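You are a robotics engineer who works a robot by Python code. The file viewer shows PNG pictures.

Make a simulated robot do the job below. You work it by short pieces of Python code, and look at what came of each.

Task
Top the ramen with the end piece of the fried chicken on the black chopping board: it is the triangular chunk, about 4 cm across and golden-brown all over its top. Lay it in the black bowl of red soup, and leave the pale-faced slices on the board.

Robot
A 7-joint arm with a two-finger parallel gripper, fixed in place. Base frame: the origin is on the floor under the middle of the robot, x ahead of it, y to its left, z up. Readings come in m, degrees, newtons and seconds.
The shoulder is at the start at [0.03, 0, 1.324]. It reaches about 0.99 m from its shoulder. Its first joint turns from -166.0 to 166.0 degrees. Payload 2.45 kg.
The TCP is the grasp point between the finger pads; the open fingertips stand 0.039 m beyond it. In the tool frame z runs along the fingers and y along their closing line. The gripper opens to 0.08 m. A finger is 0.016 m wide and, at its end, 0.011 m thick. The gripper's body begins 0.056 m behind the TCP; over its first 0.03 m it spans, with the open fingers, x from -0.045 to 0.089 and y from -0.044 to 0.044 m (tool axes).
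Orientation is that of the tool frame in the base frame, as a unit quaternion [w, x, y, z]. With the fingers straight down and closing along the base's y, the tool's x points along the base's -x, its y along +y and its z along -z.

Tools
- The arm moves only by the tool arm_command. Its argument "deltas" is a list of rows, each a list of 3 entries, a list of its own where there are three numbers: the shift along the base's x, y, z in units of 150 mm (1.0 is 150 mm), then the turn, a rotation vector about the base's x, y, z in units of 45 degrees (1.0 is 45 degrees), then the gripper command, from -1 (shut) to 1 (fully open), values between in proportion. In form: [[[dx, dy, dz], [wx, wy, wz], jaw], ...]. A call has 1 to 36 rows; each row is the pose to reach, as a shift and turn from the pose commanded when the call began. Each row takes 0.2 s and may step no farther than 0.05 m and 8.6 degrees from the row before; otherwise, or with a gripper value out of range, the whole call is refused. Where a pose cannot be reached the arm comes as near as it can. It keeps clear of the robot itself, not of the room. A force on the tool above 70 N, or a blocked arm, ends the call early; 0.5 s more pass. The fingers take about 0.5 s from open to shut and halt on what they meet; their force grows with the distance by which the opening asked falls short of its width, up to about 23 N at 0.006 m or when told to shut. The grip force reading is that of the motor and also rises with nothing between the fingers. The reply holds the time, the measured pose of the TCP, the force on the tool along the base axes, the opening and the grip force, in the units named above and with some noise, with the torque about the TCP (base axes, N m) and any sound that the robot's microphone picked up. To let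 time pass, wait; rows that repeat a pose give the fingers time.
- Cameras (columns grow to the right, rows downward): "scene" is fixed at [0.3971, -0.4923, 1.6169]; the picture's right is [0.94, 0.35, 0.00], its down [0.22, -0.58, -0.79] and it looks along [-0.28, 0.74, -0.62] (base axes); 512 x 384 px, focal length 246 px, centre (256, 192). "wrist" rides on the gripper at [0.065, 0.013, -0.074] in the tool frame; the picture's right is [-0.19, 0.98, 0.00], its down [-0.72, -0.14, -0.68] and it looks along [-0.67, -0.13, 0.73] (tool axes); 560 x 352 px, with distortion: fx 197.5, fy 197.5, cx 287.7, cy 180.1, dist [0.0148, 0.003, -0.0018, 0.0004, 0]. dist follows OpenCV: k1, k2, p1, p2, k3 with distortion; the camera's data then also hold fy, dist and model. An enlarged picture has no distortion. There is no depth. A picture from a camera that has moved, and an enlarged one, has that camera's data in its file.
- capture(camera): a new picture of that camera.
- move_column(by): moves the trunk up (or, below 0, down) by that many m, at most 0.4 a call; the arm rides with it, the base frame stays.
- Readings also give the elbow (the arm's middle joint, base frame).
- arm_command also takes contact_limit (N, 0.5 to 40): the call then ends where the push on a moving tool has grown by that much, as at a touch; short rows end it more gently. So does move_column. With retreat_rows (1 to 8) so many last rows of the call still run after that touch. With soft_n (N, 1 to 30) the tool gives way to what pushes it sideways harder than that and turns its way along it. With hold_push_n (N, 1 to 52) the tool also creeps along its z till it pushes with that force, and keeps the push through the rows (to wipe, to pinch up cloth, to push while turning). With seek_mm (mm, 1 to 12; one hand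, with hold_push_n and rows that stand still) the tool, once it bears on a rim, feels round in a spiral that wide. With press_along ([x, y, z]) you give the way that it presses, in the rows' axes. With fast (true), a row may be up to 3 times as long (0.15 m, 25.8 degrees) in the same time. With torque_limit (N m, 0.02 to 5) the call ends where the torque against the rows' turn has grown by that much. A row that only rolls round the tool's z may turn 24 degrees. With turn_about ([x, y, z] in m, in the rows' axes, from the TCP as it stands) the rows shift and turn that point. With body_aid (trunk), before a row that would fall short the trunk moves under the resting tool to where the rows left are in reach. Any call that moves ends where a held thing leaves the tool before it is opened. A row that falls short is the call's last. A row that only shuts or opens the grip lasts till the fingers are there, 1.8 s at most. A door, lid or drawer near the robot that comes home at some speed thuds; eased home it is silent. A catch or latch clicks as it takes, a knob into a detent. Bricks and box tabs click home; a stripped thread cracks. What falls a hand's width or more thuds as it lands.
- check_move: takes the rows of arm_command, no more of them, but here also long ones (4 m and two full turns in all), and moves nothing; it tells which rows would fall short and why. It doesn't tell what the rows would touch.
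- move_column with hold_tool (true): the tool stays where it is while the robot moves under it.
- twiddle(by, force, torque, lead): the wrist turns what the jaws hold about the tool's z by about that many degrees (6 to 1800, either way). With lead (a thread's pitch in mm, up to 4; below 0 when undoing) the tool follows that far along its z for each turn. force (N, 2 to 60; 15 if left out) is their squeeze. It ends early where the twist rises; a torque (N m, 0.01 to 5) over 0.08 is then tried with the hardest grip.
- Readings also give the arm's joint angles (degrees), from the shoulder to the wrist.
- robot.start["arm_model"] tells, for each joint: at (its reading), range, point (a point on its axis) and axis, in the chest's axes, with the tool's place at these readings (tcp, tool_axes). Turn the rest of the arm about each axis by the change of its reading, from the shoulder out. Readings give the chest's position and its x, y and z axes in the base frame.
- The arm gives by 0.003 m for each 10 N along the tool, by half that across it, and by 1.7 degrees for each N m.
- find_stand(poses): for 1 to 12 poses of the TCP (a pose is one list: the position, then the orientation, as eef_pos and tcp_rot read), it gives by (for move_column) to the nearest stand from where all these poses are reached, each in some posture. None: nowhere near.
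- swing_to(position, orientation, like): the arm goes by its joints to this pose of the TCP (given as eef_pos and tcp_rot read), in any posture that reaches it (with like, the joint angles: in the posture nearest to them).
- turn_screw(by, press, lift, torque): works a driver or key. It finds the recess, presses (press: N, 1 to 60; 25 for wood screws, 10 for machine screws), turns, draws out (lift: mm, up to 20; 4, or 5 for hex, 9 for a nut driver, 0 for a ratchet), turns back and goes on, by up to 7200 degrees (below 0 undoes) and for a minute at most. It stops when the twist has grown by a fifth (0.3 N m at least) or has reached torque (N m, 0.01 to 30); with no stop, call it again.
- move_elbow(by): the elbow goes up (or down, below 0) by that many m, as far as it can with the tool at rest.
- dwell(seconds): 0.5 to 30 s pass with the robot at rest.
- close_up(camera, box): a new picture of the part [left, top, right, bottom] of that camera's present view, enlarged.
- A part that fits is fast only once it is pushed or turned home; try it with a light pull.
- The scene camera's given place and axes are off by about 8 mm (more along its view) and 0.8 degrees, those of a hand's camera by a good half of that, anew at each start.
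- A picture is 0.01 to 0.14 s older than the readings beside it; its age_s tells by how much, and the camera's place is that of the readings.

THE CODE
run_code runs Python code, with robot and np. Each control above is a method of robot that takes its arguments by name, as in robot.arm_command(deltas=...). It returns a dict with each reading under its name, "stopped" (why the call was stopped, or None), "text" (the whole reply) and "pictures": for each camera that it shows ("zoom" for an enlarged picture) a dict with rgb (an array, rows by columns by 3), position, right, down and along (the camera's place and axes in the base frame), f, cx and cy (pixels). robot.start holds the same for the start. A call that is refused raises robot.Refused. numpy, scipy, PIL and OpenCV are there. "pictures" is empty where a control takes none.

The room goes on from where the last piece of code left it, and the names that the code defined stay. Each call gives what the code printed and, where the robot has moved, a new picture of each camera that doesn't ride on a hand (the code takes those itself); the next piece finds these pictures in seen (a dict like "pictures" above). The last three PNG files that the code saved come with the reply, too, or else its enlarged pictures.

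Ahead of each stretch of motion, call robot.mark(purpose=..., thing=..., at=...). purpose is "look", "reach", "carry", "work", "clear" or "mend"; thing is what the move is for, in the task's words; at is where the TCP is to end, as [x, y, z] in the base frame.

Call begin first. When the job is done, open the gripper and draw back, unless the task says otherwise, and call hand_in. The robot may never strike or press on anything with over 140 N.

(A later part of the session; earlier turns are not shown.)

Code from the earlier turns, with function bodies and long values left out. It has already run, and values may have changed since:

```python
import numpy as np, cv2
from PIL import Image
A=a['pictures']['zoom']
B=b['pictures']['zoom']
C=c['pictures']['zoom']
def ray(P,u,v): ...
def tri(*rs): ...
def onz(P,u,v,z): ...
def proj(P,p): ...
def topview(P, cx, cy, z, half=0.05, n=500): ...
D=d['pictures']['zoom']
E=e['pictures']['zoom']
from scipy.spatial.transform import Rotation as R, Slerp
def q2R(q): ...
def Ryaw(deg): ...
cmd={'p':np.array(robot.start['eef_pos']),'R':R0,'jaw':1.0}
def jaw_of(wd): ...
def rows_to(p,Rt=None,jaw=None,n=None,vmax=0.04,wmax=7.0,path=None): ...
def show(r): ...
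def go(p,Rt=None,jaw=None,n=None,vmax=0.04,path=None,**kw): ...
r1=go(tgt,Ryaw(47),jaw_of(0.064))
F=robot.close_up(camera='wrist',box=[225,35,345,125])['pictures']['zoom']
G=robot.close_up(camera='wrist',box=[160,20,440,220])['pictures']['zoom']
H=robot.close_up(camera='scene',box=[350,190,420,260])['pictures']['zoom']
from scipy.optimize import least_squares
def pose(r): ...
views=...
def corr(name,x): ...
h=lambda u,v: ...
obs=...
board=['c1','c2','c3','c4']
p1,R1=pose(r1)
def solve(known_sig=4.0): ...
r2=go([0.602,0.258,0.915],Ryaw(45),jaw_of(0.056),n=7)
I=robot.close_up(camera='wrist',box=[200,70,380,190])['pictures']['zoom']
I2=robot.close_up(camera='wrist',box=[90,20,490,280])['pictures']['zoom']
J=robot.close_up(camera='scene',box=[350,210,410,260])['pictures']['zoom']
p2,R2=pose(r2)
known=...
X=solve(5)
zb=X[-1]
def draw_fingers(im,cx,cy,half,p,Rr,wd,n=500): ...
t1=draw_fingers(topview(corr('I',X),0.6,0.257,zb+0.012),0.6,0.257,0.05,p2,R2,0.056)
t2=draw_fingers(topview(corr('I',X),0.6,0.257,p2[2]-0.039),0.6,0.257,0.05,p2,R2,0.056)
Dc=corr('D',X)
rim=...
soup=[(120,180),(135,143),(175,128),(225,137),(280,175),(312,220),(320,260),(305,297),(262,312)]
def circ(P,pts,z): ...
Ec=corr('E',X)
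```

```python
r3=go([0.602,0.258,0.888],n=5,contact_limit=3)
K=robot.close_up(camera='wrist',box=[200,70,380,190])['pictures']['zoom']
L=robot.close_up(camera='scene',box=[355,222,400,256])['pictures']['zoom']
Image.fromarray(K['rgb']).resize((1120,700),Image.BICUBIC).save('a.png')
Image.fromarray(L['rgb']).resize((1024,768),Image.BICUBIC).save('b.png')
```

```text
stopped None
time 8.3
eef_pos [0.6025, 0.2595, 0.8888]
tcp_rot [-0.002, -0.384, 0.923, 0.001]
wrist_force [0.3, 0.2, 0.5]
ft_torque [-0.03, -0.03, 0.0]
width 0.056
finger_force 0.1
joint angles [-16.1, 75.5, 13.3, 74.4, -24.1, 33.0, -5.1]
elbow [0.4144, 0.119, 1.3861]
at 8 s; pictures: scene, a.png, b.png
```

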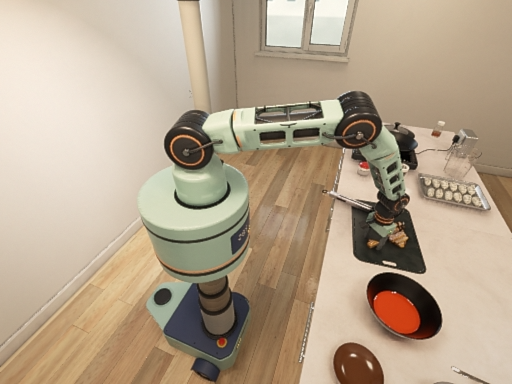

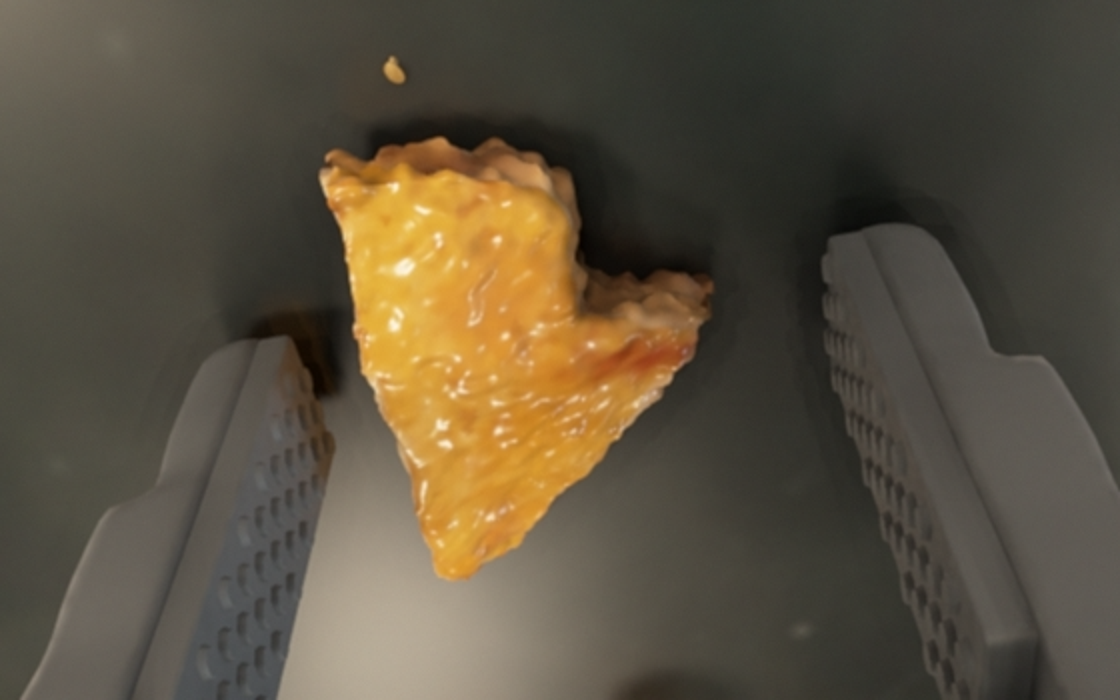

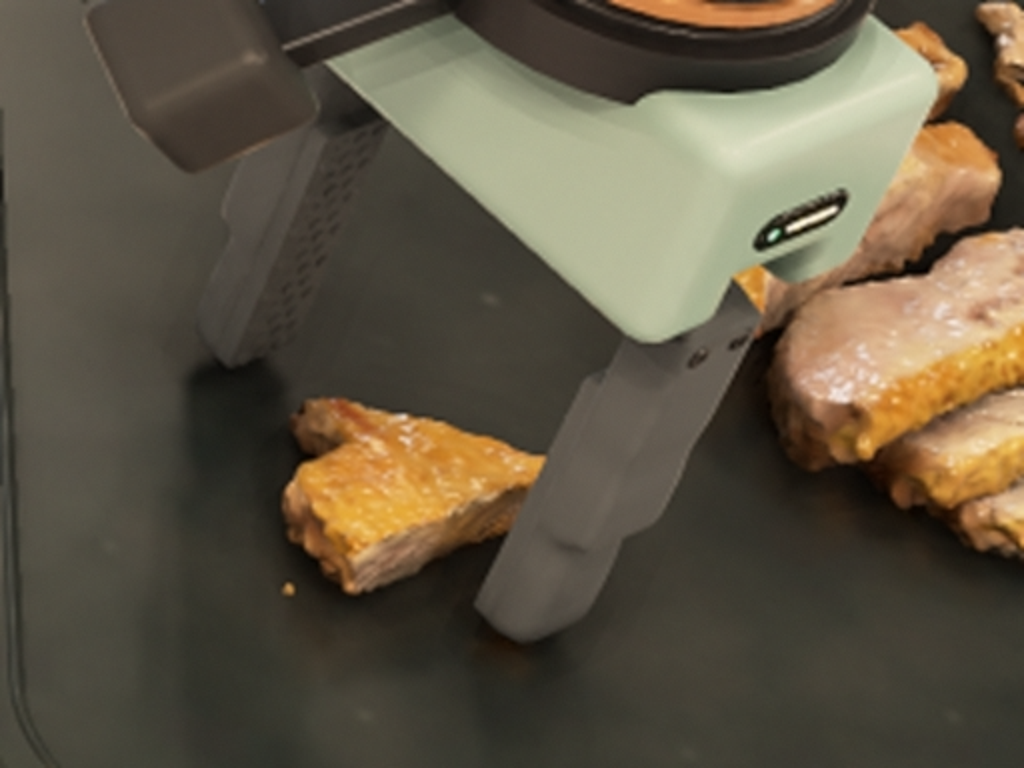

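```python
d=np.array([0.0007,-0.0025,-0.0003])
rows=[[(d*s/0.15).tolist(),[0,0,0],jaw_of(wd)] for s,wd in [(0.6,0.049),(1,0.042),(1,0.036),(1,0.031),(1,0.029),(1,0.029)]]
r4=robot.arm_command(deltas=rows);cmd['p']=cmd['p']+d;cmd['jaw']=jaw_of(0.029);show(r4)
K=robot.close_up(camera='wrist',box=[200,70,380,190])['pictures']['zoom']
L=robot.close_up(camera='scene',box=[355,222,400,256])['pictures']['zoom']
Image.fromarray(K['rgb']).resize((1120,700),Image.BICUBIC).save('a.png')
Image.fromarray(L['rgb']).resize((1024,768),Image.BICUBIC).save('b.png')
```

```text
stopped None
time 10.7
eef_pos [0.6015, 0.2566, 0.8891]
tcp_rot [0.001, -0.383, 0.924, 0.001]
wrist_force [0.7, -0.6, -0.7]
ft_torque [-0.03, -0.01, 0.03]
width 0.0288
finger_force 0.0
joint angles [-15.9, 75.2, 13.1, 75.2, -24.2, 32.2, -5.0]
elbow [0.4135, 0.1178, 1.3897]
at 11 s; pictures: scene, a.png, b.png
```

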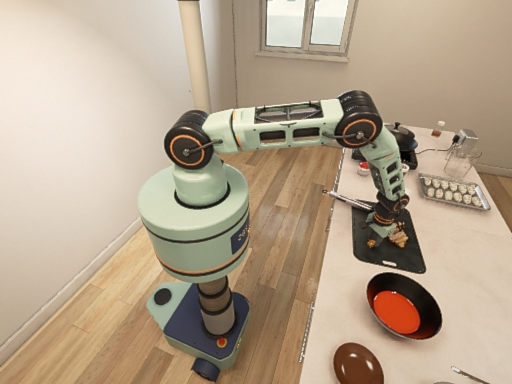

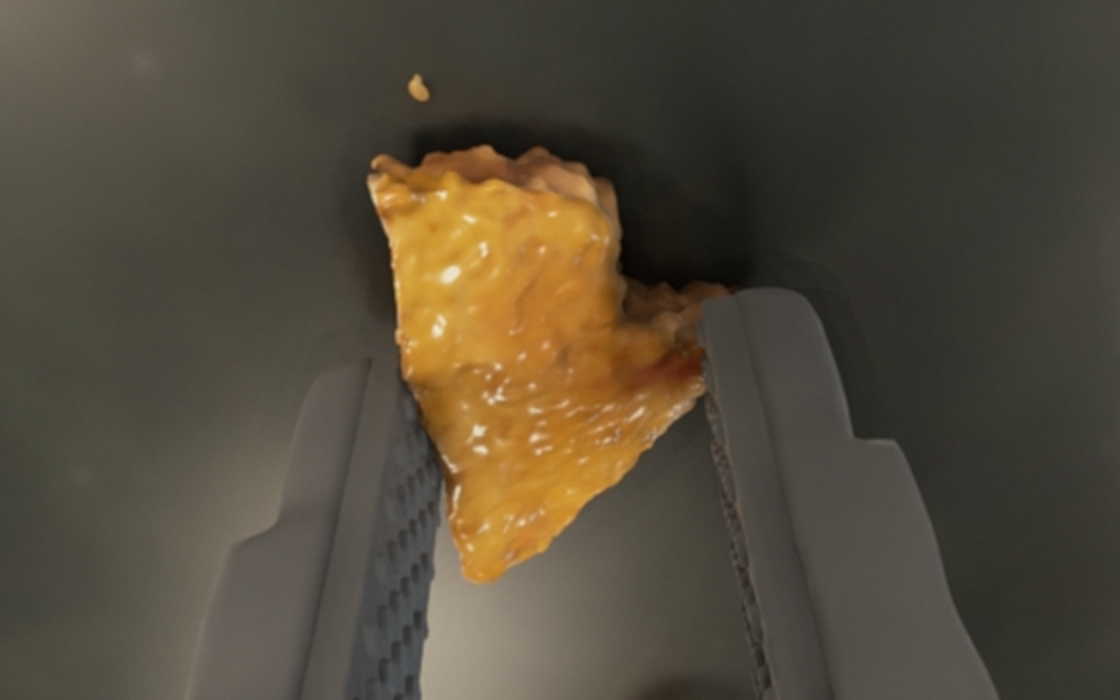

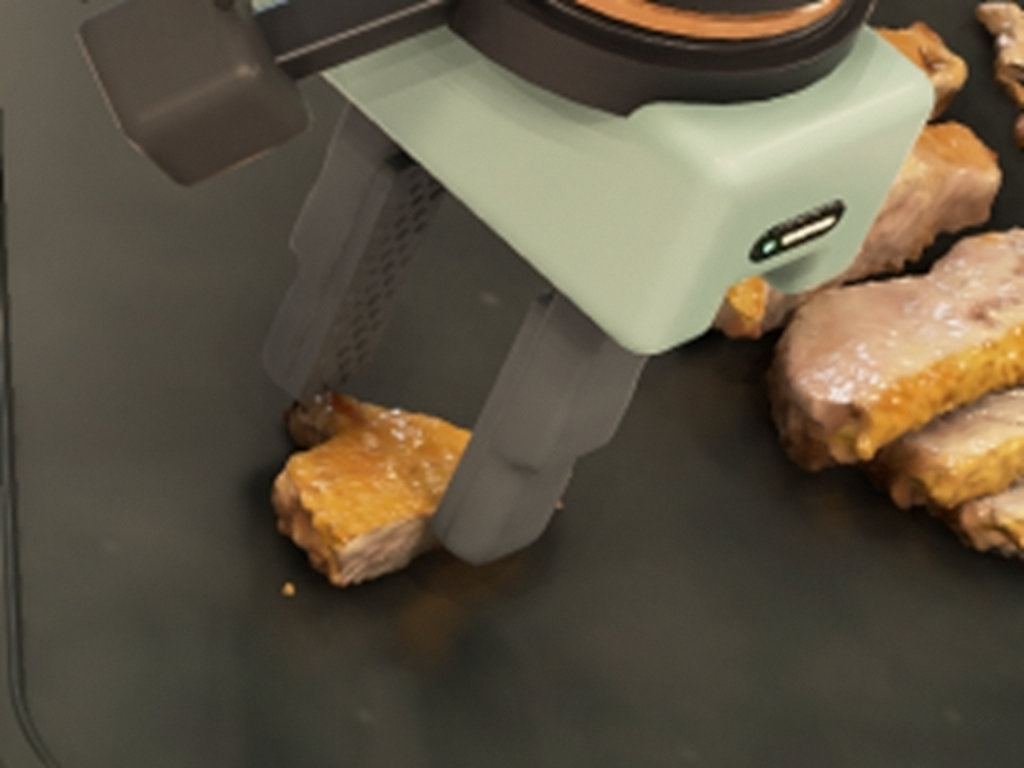

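```python
M=robot.close_up(camera='scene',box=[364,234,384,250])['pictures']['zoom']
Image.fromarray(np.clip((M['rgb']/255.)**0.7*255,0,255).astype('u1')).resize((1024,768),Image.BICUBIC).save('c.png')
views.update({'K':(K,pose(r4)),'L':(L,None),'M':(M,None)})
for lab,XX in (('fit',X),):
    Kc,Lc=corr('K',XX),corr('L',XX)
    for n,a,b in [('crumb',(418,88),(289,589)),('far finger corner',(702,303),(297,402)),('near finger corner',(397,357),(436,535)),('end bottom',(378,160),(338,585)),('end top',(371,178),(338,545))]:
        print(n,tri(ray(Kc,*h(*a)),ray(Lc,*h(*b))))
```

```text
crumb (array([0.5884, 0.2325, 0.8471]), [0.00010533617287852479, 0.00010533617287830281])
far finger corner (array([0.5859, 0.2662, 0.858 ]), [0.00011638397904766824, 0.00011638397904740178])
near finger corner (array([0.609 , 0.2434, 0.8586]), [0.00021598969646477713, 0.0002159896964648982])
end bottom (array([0.5951, 0.2323, 0.8515]), [0.0001031562165332389, 0.00010315621653358723])
end top (array([0.5924, 0.2316, 0.8619]), [0.00010643511306201051, 0.00010643511306212465])
at 11 s; pictures: c.png
```

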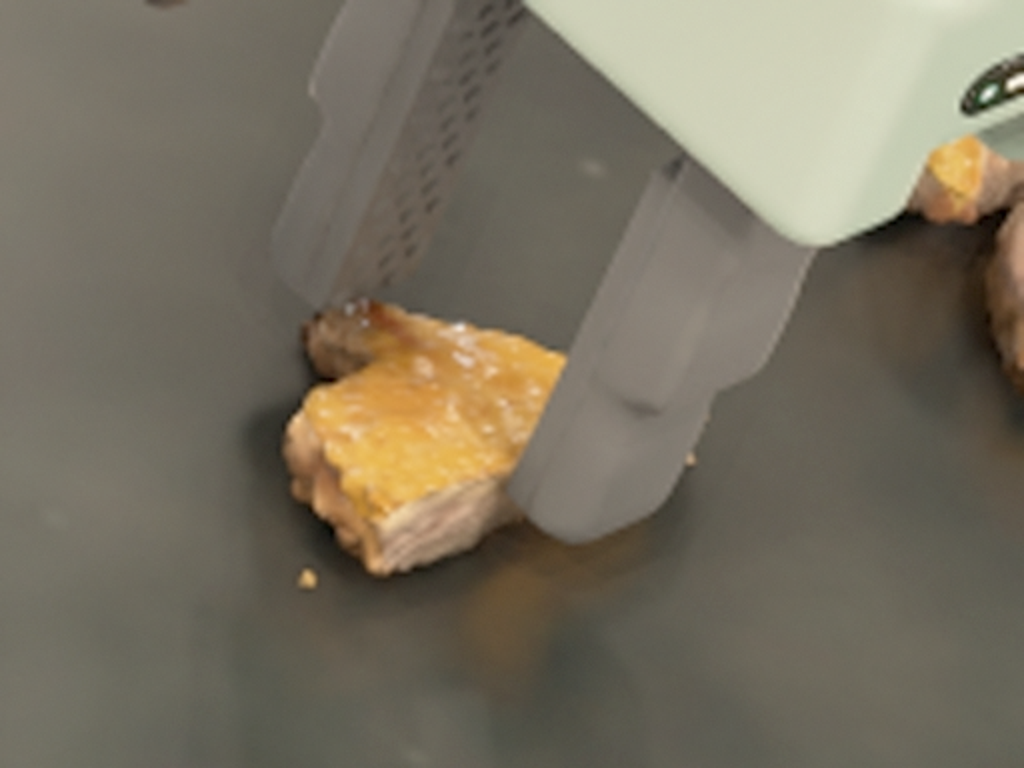

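```python
print(onz(Kc,*h(738,292),0.850),onz(Kc,*h(738,292),0.853))
robot.mark(purpose='mend',thing='end piece of the fried chicken',at=[0.6005,0.2565,0.880])
d=np.array([-0.0022,0.0010,0]);dz=np.array([0,0,-0.008])
rows=[[((d*s+dz*t)/0.15).tolist(),[0,0,0],jaw_of(wd)] for s,t,wd in [(0.3,0,0.042),(0.8,0,0.046),(1,0.1,0.046),(1,0.45,0.046),(1,0.8,0.046),(1,1,0.046)]]
r5=robot.arm_command(deltas=rows,contact_limit=3);cmd['p']=cmd['p']+d+dz;cmd['jaw']=jaw_of(0.046);show(r5)
K5=robot.close_up(camera='wrist',box=[200,70,380,190])['pictures']['zoom']
L5=robot.close_up(camera='scene',box=[355,222,400,256])['pictures']['zoom']
Image.fromarray(K5['rgb']).resize((1120,700),Image.BICUBIC).save('a.png')
Image.fromarray(L5['rgb']).resize((1024,768),Image.BICUBIC).save('b.png')
```

```text
[0.5856 0.2718 0.85  ] [0.5846 0.2706 0.853 ]
stopped None
time 12.4
eef_pos [0.6007, 0.2564, 0.8822]
tcp_rot [0.001, -0.383, 0.924, 0.001]
wrist_force [0.4, -1.0, 0.0]
ft_torque [0.0, 0.03, 0.02]
width 0.0465
finger_force 0.1
joint angles [-16.1, 75.9, 13.0, 74.7, -24.2, 32.0, -4.9]
elbow [0.413, 0.1197, 1.3821]
at 12 s; pictures: scene, a.png, b.png
```

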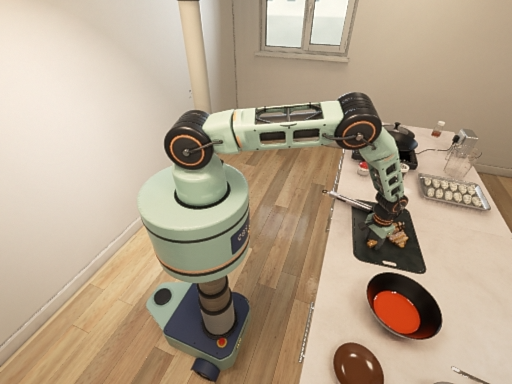

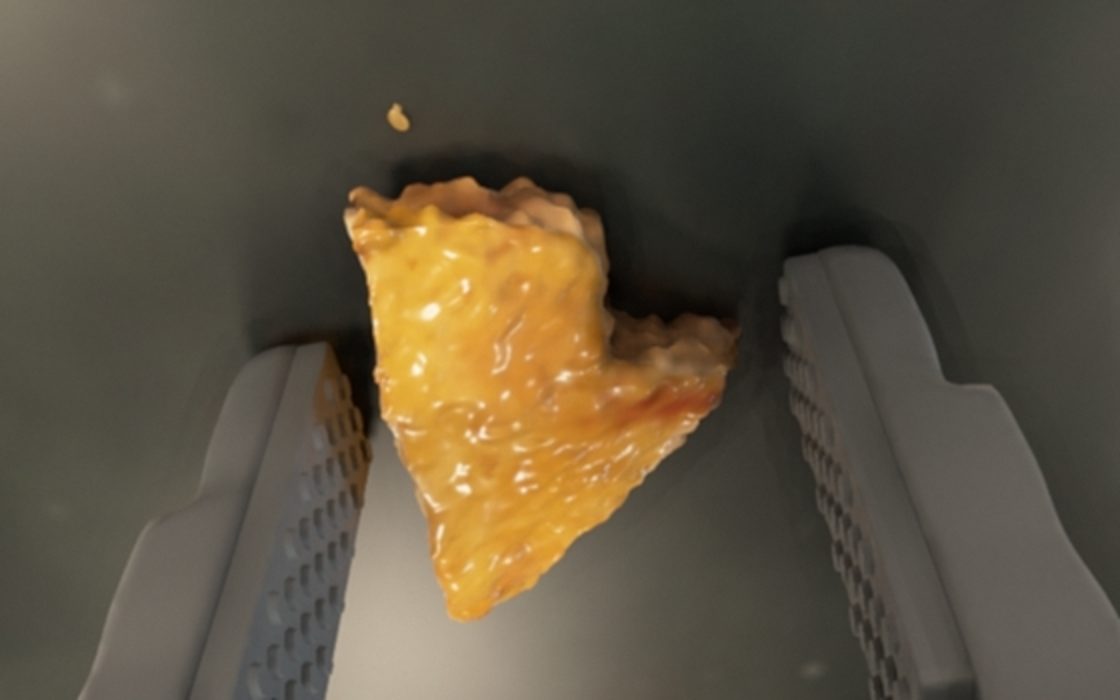

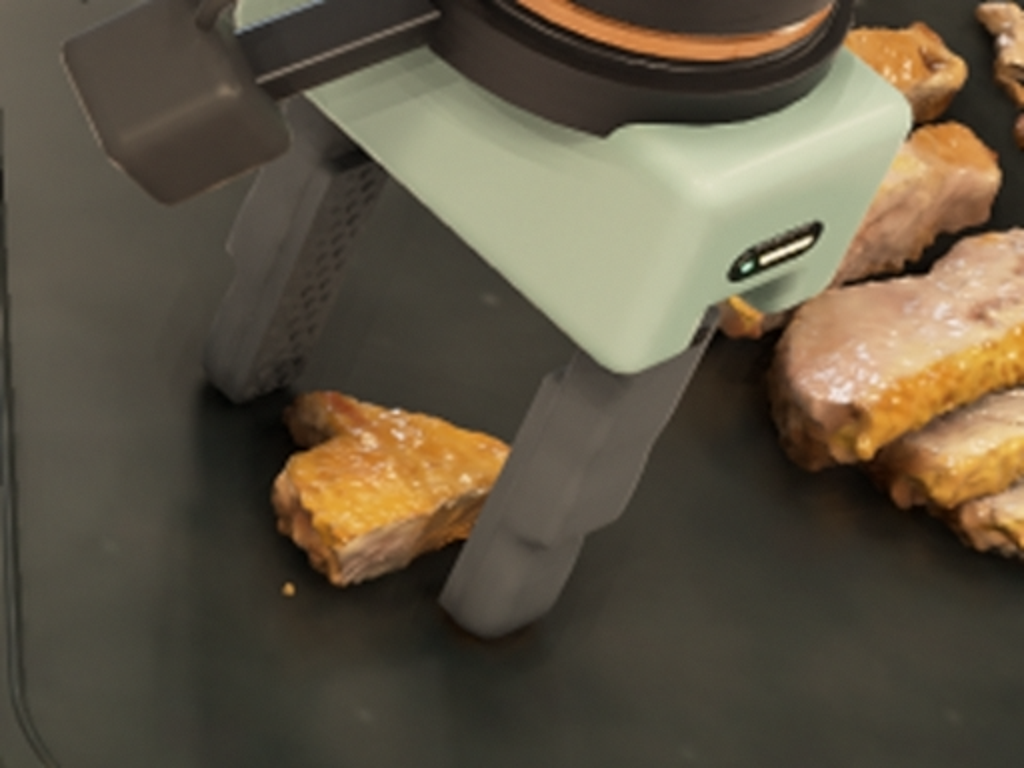

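```python
d=np.array([0.0003,0.0003,-0.0015])
rows=[[(d*s/0.15).tolist(),[0,0,0],jaw_of(wd)] for s,wd in [(0.7,0.041),(1,0.036),(1,0.031),(1,0.028),(1,0.028)]]
r6=robot.arm_command(deltas=rows);cmd['p']=cmd['p']+d;cmd['jaw']=jaw_of(0.028);show(r6)
K6=robot.close_up(camera='wrist',box=[200,70,380,190])['pictures']['zoom']
L6=robot.close_up(camera='scene',box=[355,222,400,256])['pictures']['zoom']
Image.fromarray(K6['rgb']).resize((1120,700),Image.BICUBIC).save('a.png')
Image.fromarray(L6['rgb']).resize((1024,768),Image.BICUBIC).save('b.png')
```

```text
stopped None
time 13.7
eef_pos [0.6012, 0.2555, 0.8798]
tcp_rot [-0.001, -0.383, 0.924, 0.001]
wrist_force [0.8, 0.6, 0.2]
ft_torque [0.01, 0.0, 0.02]
width 0.0269
finger_force 3.4
joint angles [-16.1, 76.2, 13.0, 74.4, -24.2, 32.0, -5.1]
elbow [0.4135, 0.12, 1.3848]
at 14 s; pictures: scene, a.png, b.png
```

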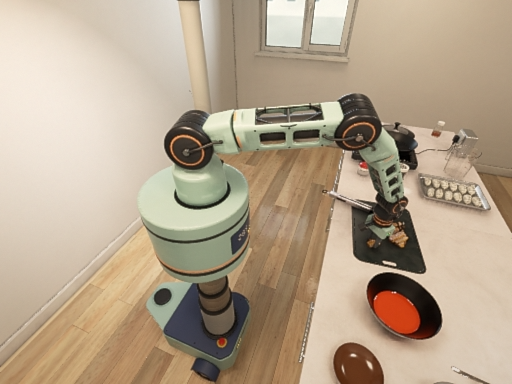

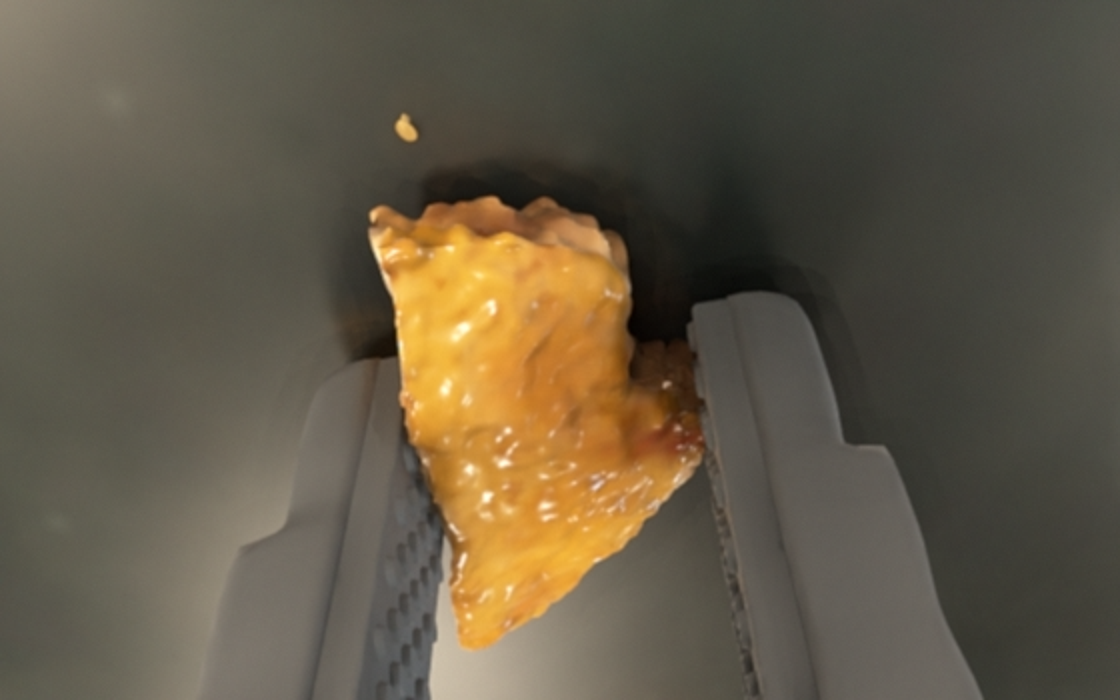

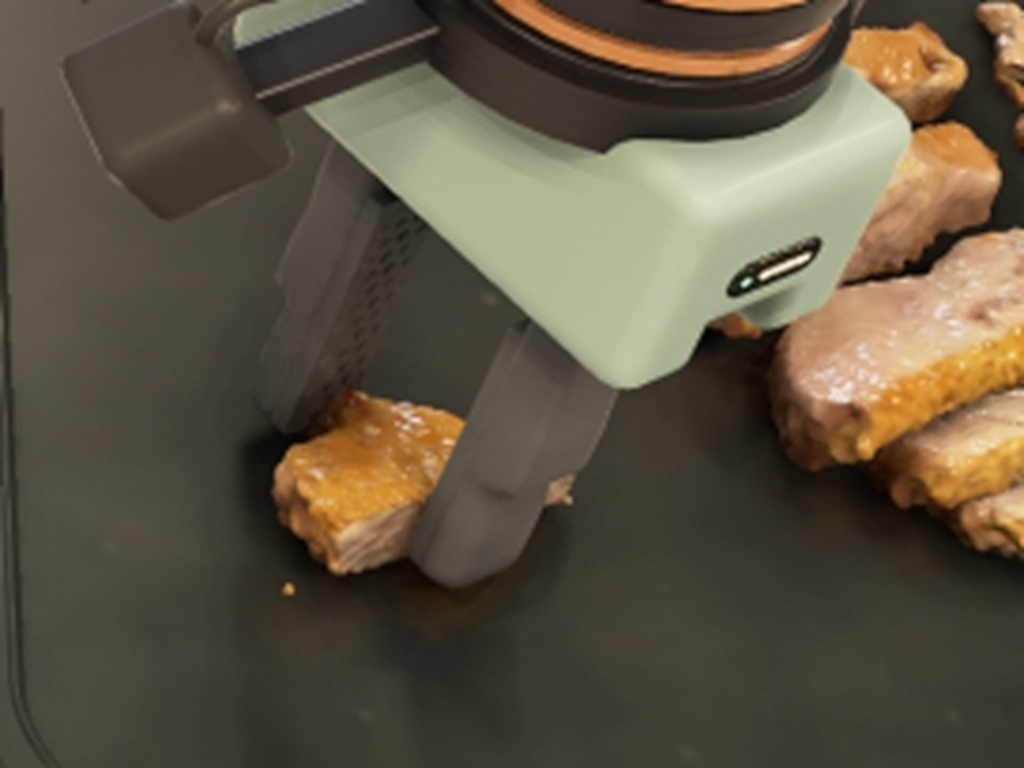

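```python
robot.mark(purpose='carry',thing='end piece of the fried chicken',at=[0.668,-0.015,0.915])
r7=go(cmd['p']+np.array([0.001,-0.004,0.05]),n=5)
K7=robot.close_up(camera='wrist',box=[200,70,380,190])['pictures']['zoom']
L7=robot.close_up(camera='scene',box=[355,212,415,258])['pictures']['zoom']
Image.fromarray(K7['rgb']).resize((1120,700),Image.BICUBIC).save('a.png')
Image.fromarray(L7['rgb']).resize((1024,768),Image.BICUBIC).save('b.png')
```

```text
stopped None
time 15.4
eef_pos [0.6008, 0.2523, 0.9297]
tcp_rot [0.001, -0.383, 0.924, 0.001]
wrist_force [0.2, 0.1, -0.5]
ft_torque [0.0, -0.02, 0.01]
width 0.0269
finger_force 2.8
joint angles [-14.5, 70.3, 14.7, 79.0, -25.3, 33.8, -4.2]
elbow [0.4116, 0.1062, 1.4235]
at 15 s; pictures: scene, a.png, b.png
```

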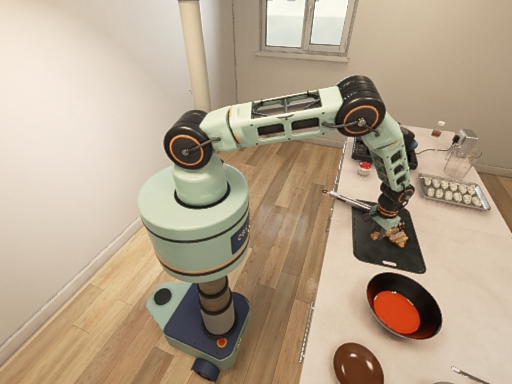

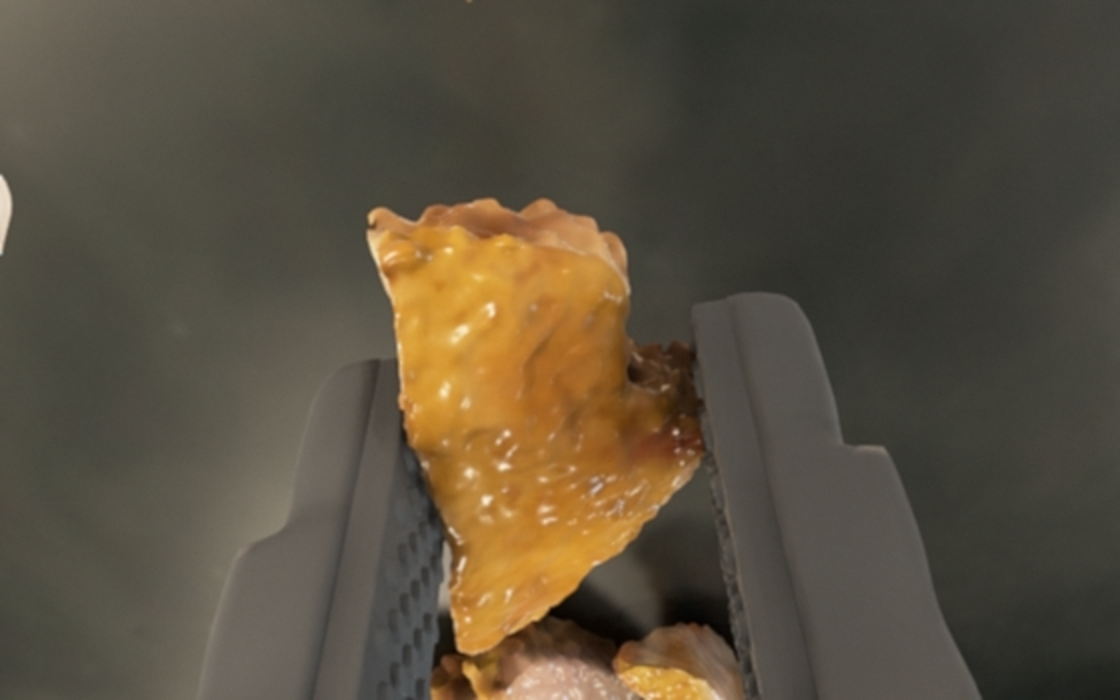

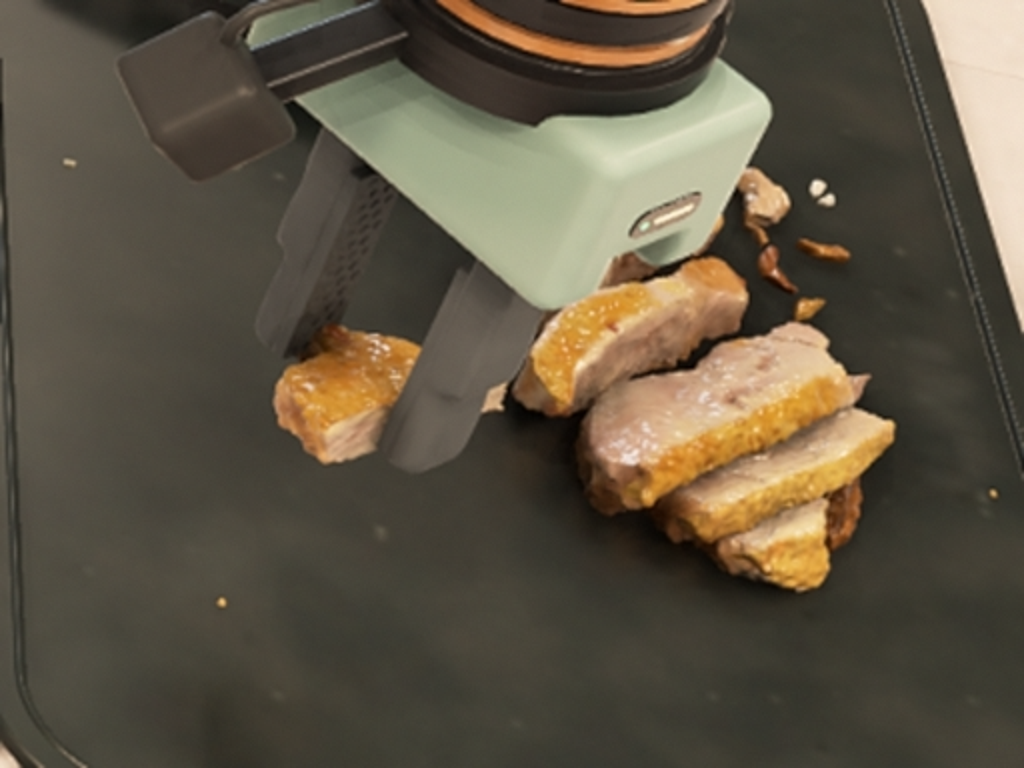

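```python
P0=cmd['p'].copy();P1=np.array([0.61,0.22,1.02]);P2=np.array([0.665,0.005,1.035]);P3=np.array([0.668,-0.015,0.985])
bez=lambda s:(1-s)**3*P0+3*(1-s)**2*s*P1+3*(1-s)*s*s*P2+s**3*P3
print(np.array([bez(s) for s in np.linspace(0,1,11)]))
r8=go(P3,path=bez,n=16)
W8=robot.capture(camera='wrist')['pictures']['wrist']
K8=robot.close_up(camera='wrist',box=[120,0,460,215])['pictures']['zoom']
L8=robot.close_up(camera='scene',box=[355,255,465,345])['pictures']['zoom']
Image.fromarray(W8['rgb']).resize((1120,704),Image.BICUBIC).save('a.png')
Image.fromarray(K8['rgb']).resize((1120,700),Image.BICUBIC).save('b.png')
Image.fromarray(L8['rgb']).resize((1024,768),Image.BICUBIC).save('c.png')
```

```text
[[ 0.6018  0.2528  0.9282]
 [ 0.6056  0.2379  0.9534]
 [ 0.6115  0.2143  0.9742]
 [ 0.6191  0.1843  0.9904]
 [ 0.6278  0.1501  1.0023]
 [ 0.6369  0.1141  1.0098]
 [ 0.6458  0.0785  1.013 ]
 [ 0.6539  0.0455  1.0121]
 [ 0.6608  0.0174  1.0071]
 [ 0.6656 -0.0035  0.998 ]
 [ 0.668  -0.015   0.985 ]]
stopped None
time 18.9
eef_pos [0.6683, -0.0146, 0.9883]
tcp_rot [-0.001, -0.383, 0.924, 0.001]
wrist_force [-0.2, -0.2, -0.8]
ft_torque [0.03, 0.03, -0.03]
width 0.0269
finger_force 2.5
joint angles [12.2, 65.3, 17.5, 79.3, -25.4, 39.2, -29.6]
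elbow [0.4081, -0.0691, 1.4608]
at 19 s; pictures: scene, a.png, b.png, c.png
```

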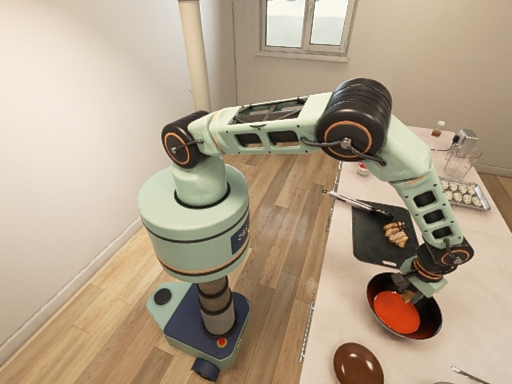

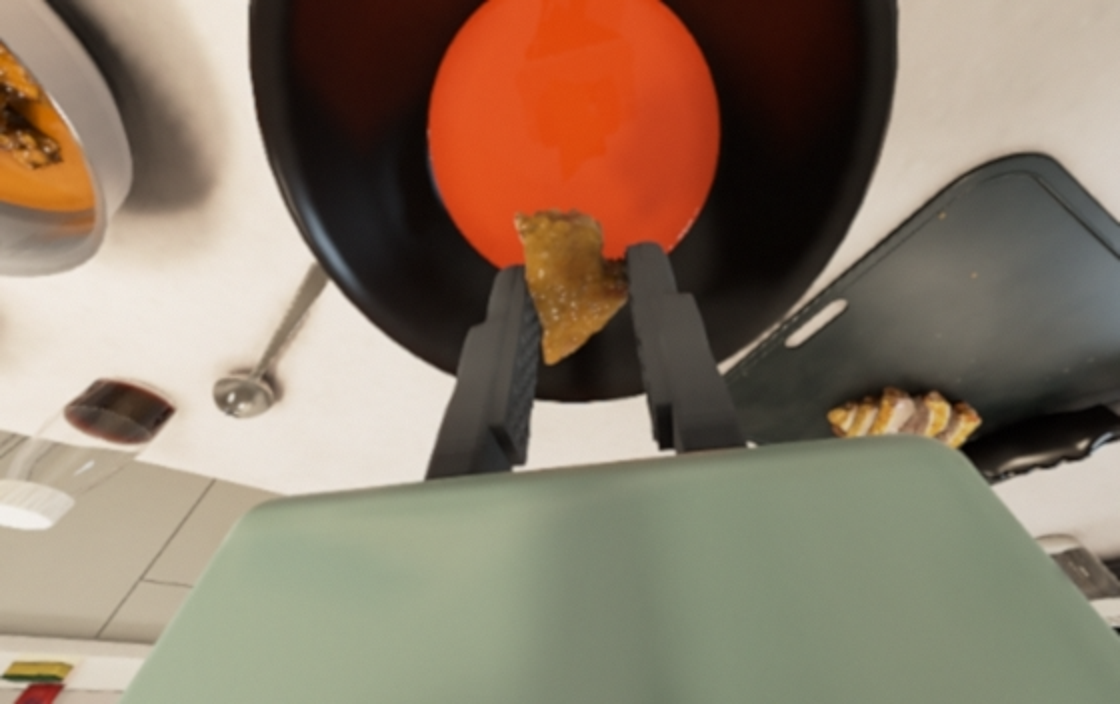

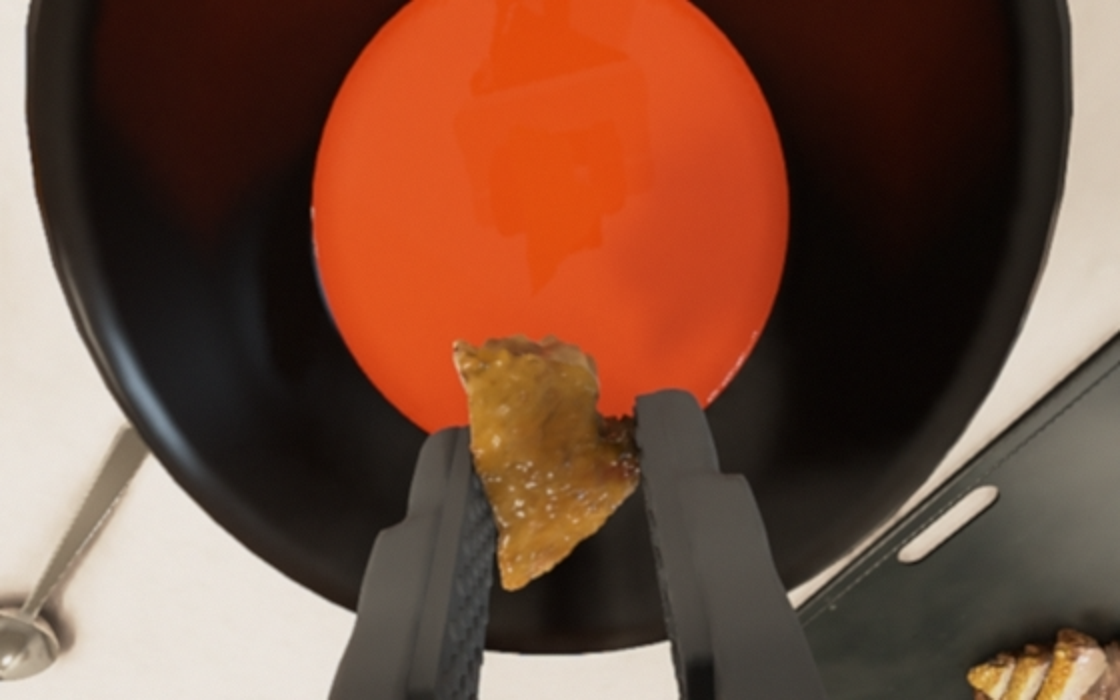

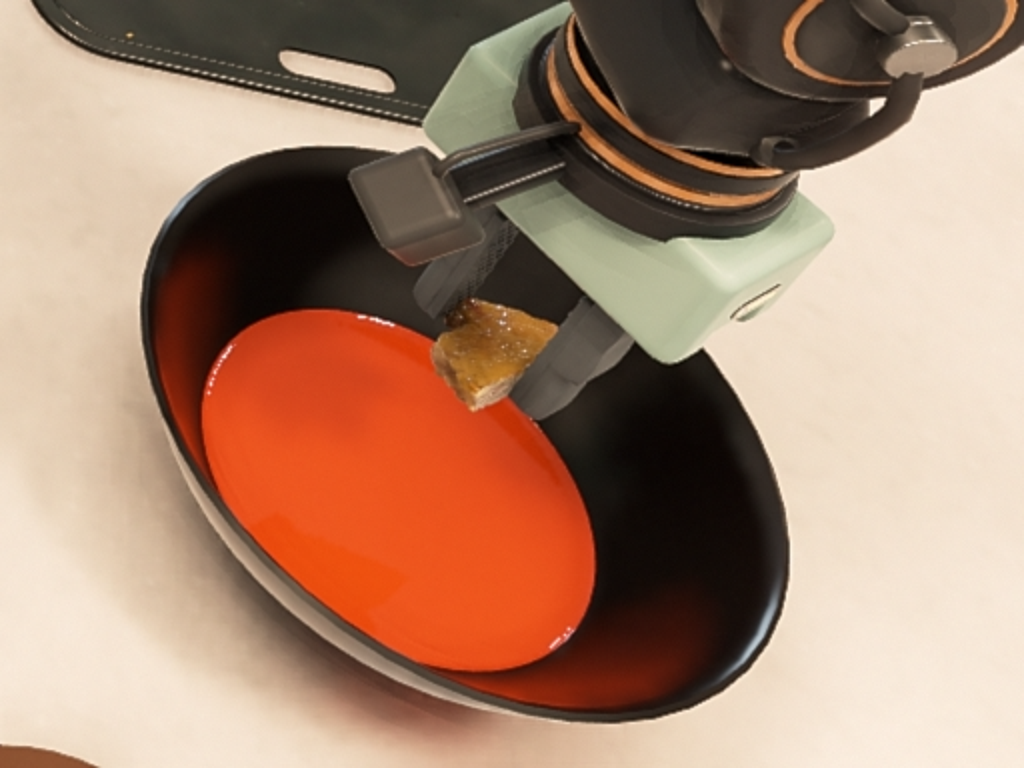

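```python
views.update({'K8':(K8,pose(r8)),'L8':(L8,None)})
Kc,Lc=corr('K8',X),corr('L8',X)
sk=[h(*p) for p in [(410,0),(345,85),(318,160),(312,215),(325,300),(365,372),(420,427),(715,398),(757,332),(785,260),(788,190),(765,100),(690,0)]]
for z in (0.865,0.87,0.875,0.88,0.885,0.89): print(z,circ(Kc,sk,z),circ(Dc,soup,z))
print('far corner',tri(ray(Kc,*h(636,398)),ray(Lc,*h(434,318))))
print('near corner',tri(ray(Kc,*h(468,427)),ray(Lc,*h(509,396))))
print('piece bottom',tri(ray(Kc,*h(458,342)),ray(Lc,*h(474,410))))
```

```text
0.865 (array([ 0.6701, -0.0146,  0.0676]), np.float64(0.001128296729615147)) (array([ 0.6734, -0.005 ,  0.064 ]), np.float64(0.000362649255136141))
0.87 (array([ 0.6687, -0.0155,  0.066 ]), np.float64(0.001100264548449456)) (array([ 0.6715, -0.0083,  0.0636]), np.float64(0.0003602385085619553))
0.875 (array([ 0.6673, -0.0163,  0.0643]), np.float64(0.0010722323673367506)) (array([ 0.6697, -0.0115,  0.0631]), np.float64(0.0003578277618538628))
0.88 (array([ 0.6659, -0.0172,  0.0626]), np.float64(0.001044200186125839)) (array([ 0.6679, -0.0148,  0.0627]), np.float64(0.00035541701547920496))
0.885 (array([ 0.6645, -0.018 ,  0.0609]), np.float64(0.0010161680051112149)) (array([ 0.6661, -0.018 ,  0.0623]), np.float64(0.0003530062688249097))
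0.89 (array([ 0.6631, -0.0189,  0.0592]), np.float64(0.0009881358239437338)) (array([ 0.6643, -0.0212,  0.0619]), np.float64(0.00035059552229754765))
far corner (array([ 0.6505, -0.0091,  0.9665]), [0.000937235316119309, 0.0009372353161191075])
near corner (array([ 0.6717, -0.0288,  0.9654]), [0.0007906764806723036, 0.0007906764806725974])
piece bottom (array([ 0.6604, -0.0376,  0.9648]), [0.0014577211667849807, 0.0014577211667850696])
at 19 s; pictures: none, as the robot has not moved
```

```python
robot.mark(purpose='carry',thing='end piece of the fried chicken',at=[0.668,-0.016,0.911])
r9=go([0.668,-0.016,0.930],n=5)
r9=go([0.668,-0.016,0.911],n=4,contact_limit=2.5)
K9=robot.close_up(camera='wrist',box=[200,70,380,190])['pictures']['zoom']
L9=robot.close_up(camera='scene',box=[370,285,430,335])['pictures']['zoom']
Image.fromarray(K9['rgb']).resize((1120,700),Image.BICUBIC).save('a.png')
Image.fromarray(L9['rgb']).resize((1024,768),Image.BICUBIC).save('b.png')
```

```text
stopped None
time 20.3
eef_pos [0.6675, -0.0171, 0.9318]
tcp_rot [-0.001, -0.383, 0.924, 0.001]
wrist_force [0.5, -0.4, 0.0]
ft_torque [0.02, -0.02, 0.04]
width 0.0269
finger_force 2.8
joint angles [11.3, 71.6, 16.1, 75.6, -26.1, 36.4, -29.7]
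elbow [0.4196, -0.0681, 1.4154]
stopped None
time 21.7
eef_pos [0.6681, -0.0172, 0.9134]
tcp_rot [-0.001, -0.383, 0.924, 0.001]
wrist_force [0.1, -0.7, -0.9]
ft_torque [-0.01, 0.01, 0.0]
width 0.0269
finger_force 2.7
joint angles [11.0, 73.9, 15.7, 73.9, -26.3, 35.7, -29.8]
elbow [0.4259, -0.0627, 1.3997]
at 22 s; pictures: scene, a.png, b.png
```

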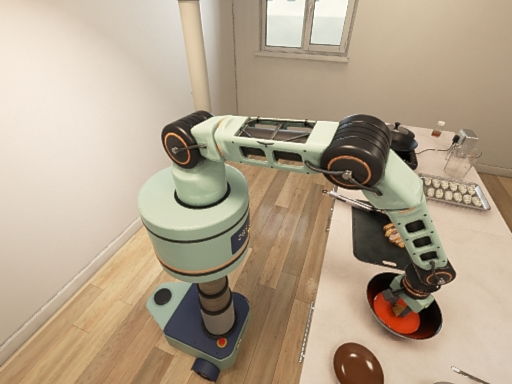

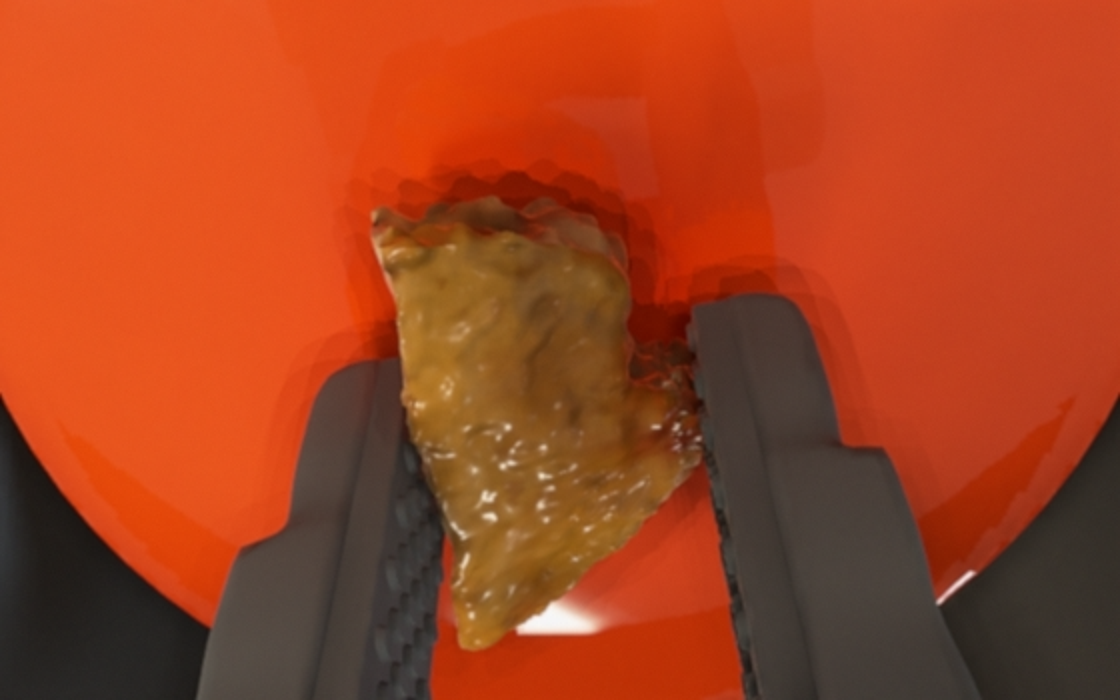

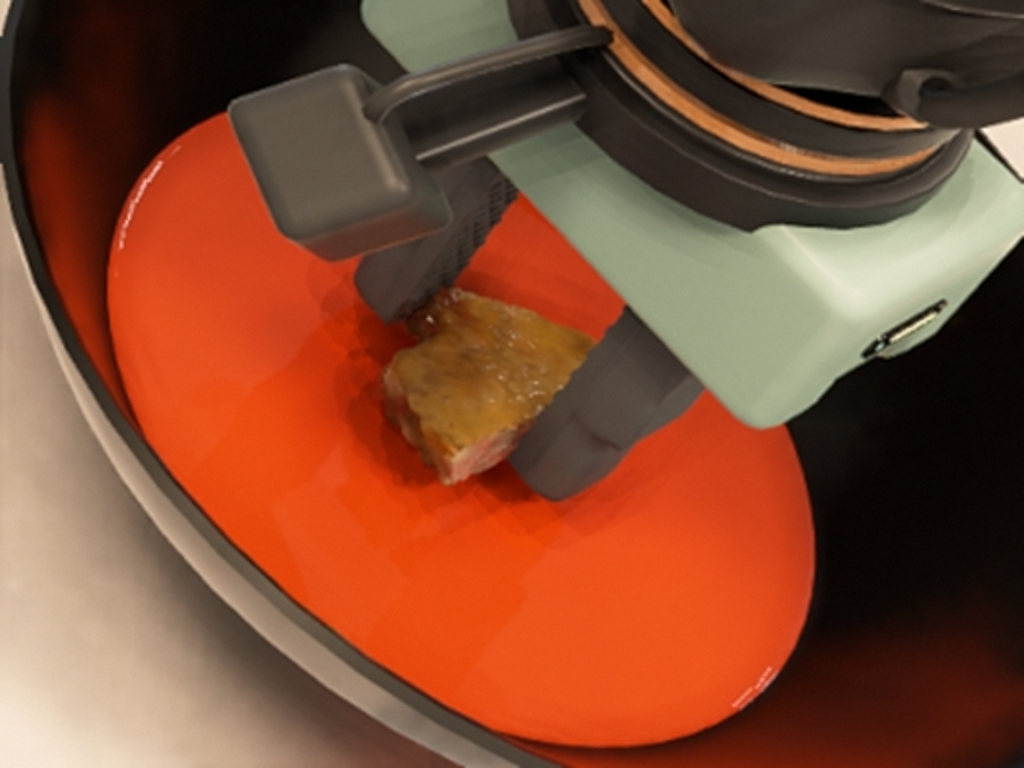

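```python
r10=go([0.668,-0.016,0.904],n=3,contact_limit=2.5)
K9=robot.close_up(camera='wrist',box=[200,70,380,190])['pictures']['zoom']
L9=robot.close_up(camera='scene',box=[370,285,430,335])['pictures']['zoom']
Image.fromarray(K9['rgb']).resize((1120,700),Image.BICUBIC).save('a.png')
Image.fromarray(L9['rgb']).resize((1024,768),Image.BICUBIC).save('b.png')
```

```text
stopped None
time 22.7
eef_pos [0.6674, -0.0159, 0.9056]
tcp_rot [-0.001, -0.383, 0.924, 0.001]
wrist_force [0.1, 0.1, -0.4]
ft_torque [0.01, 0.01, -0.02]
width 0.0269
finger_force 2.4
joint angles [10.8, 74.7, 15.5, 73.4, -26.3, 35.4, -29.8]
elbow [0.4235, -0.0655, 1.3942]
at 23 s; pictures: scene, a.png, b.png
```

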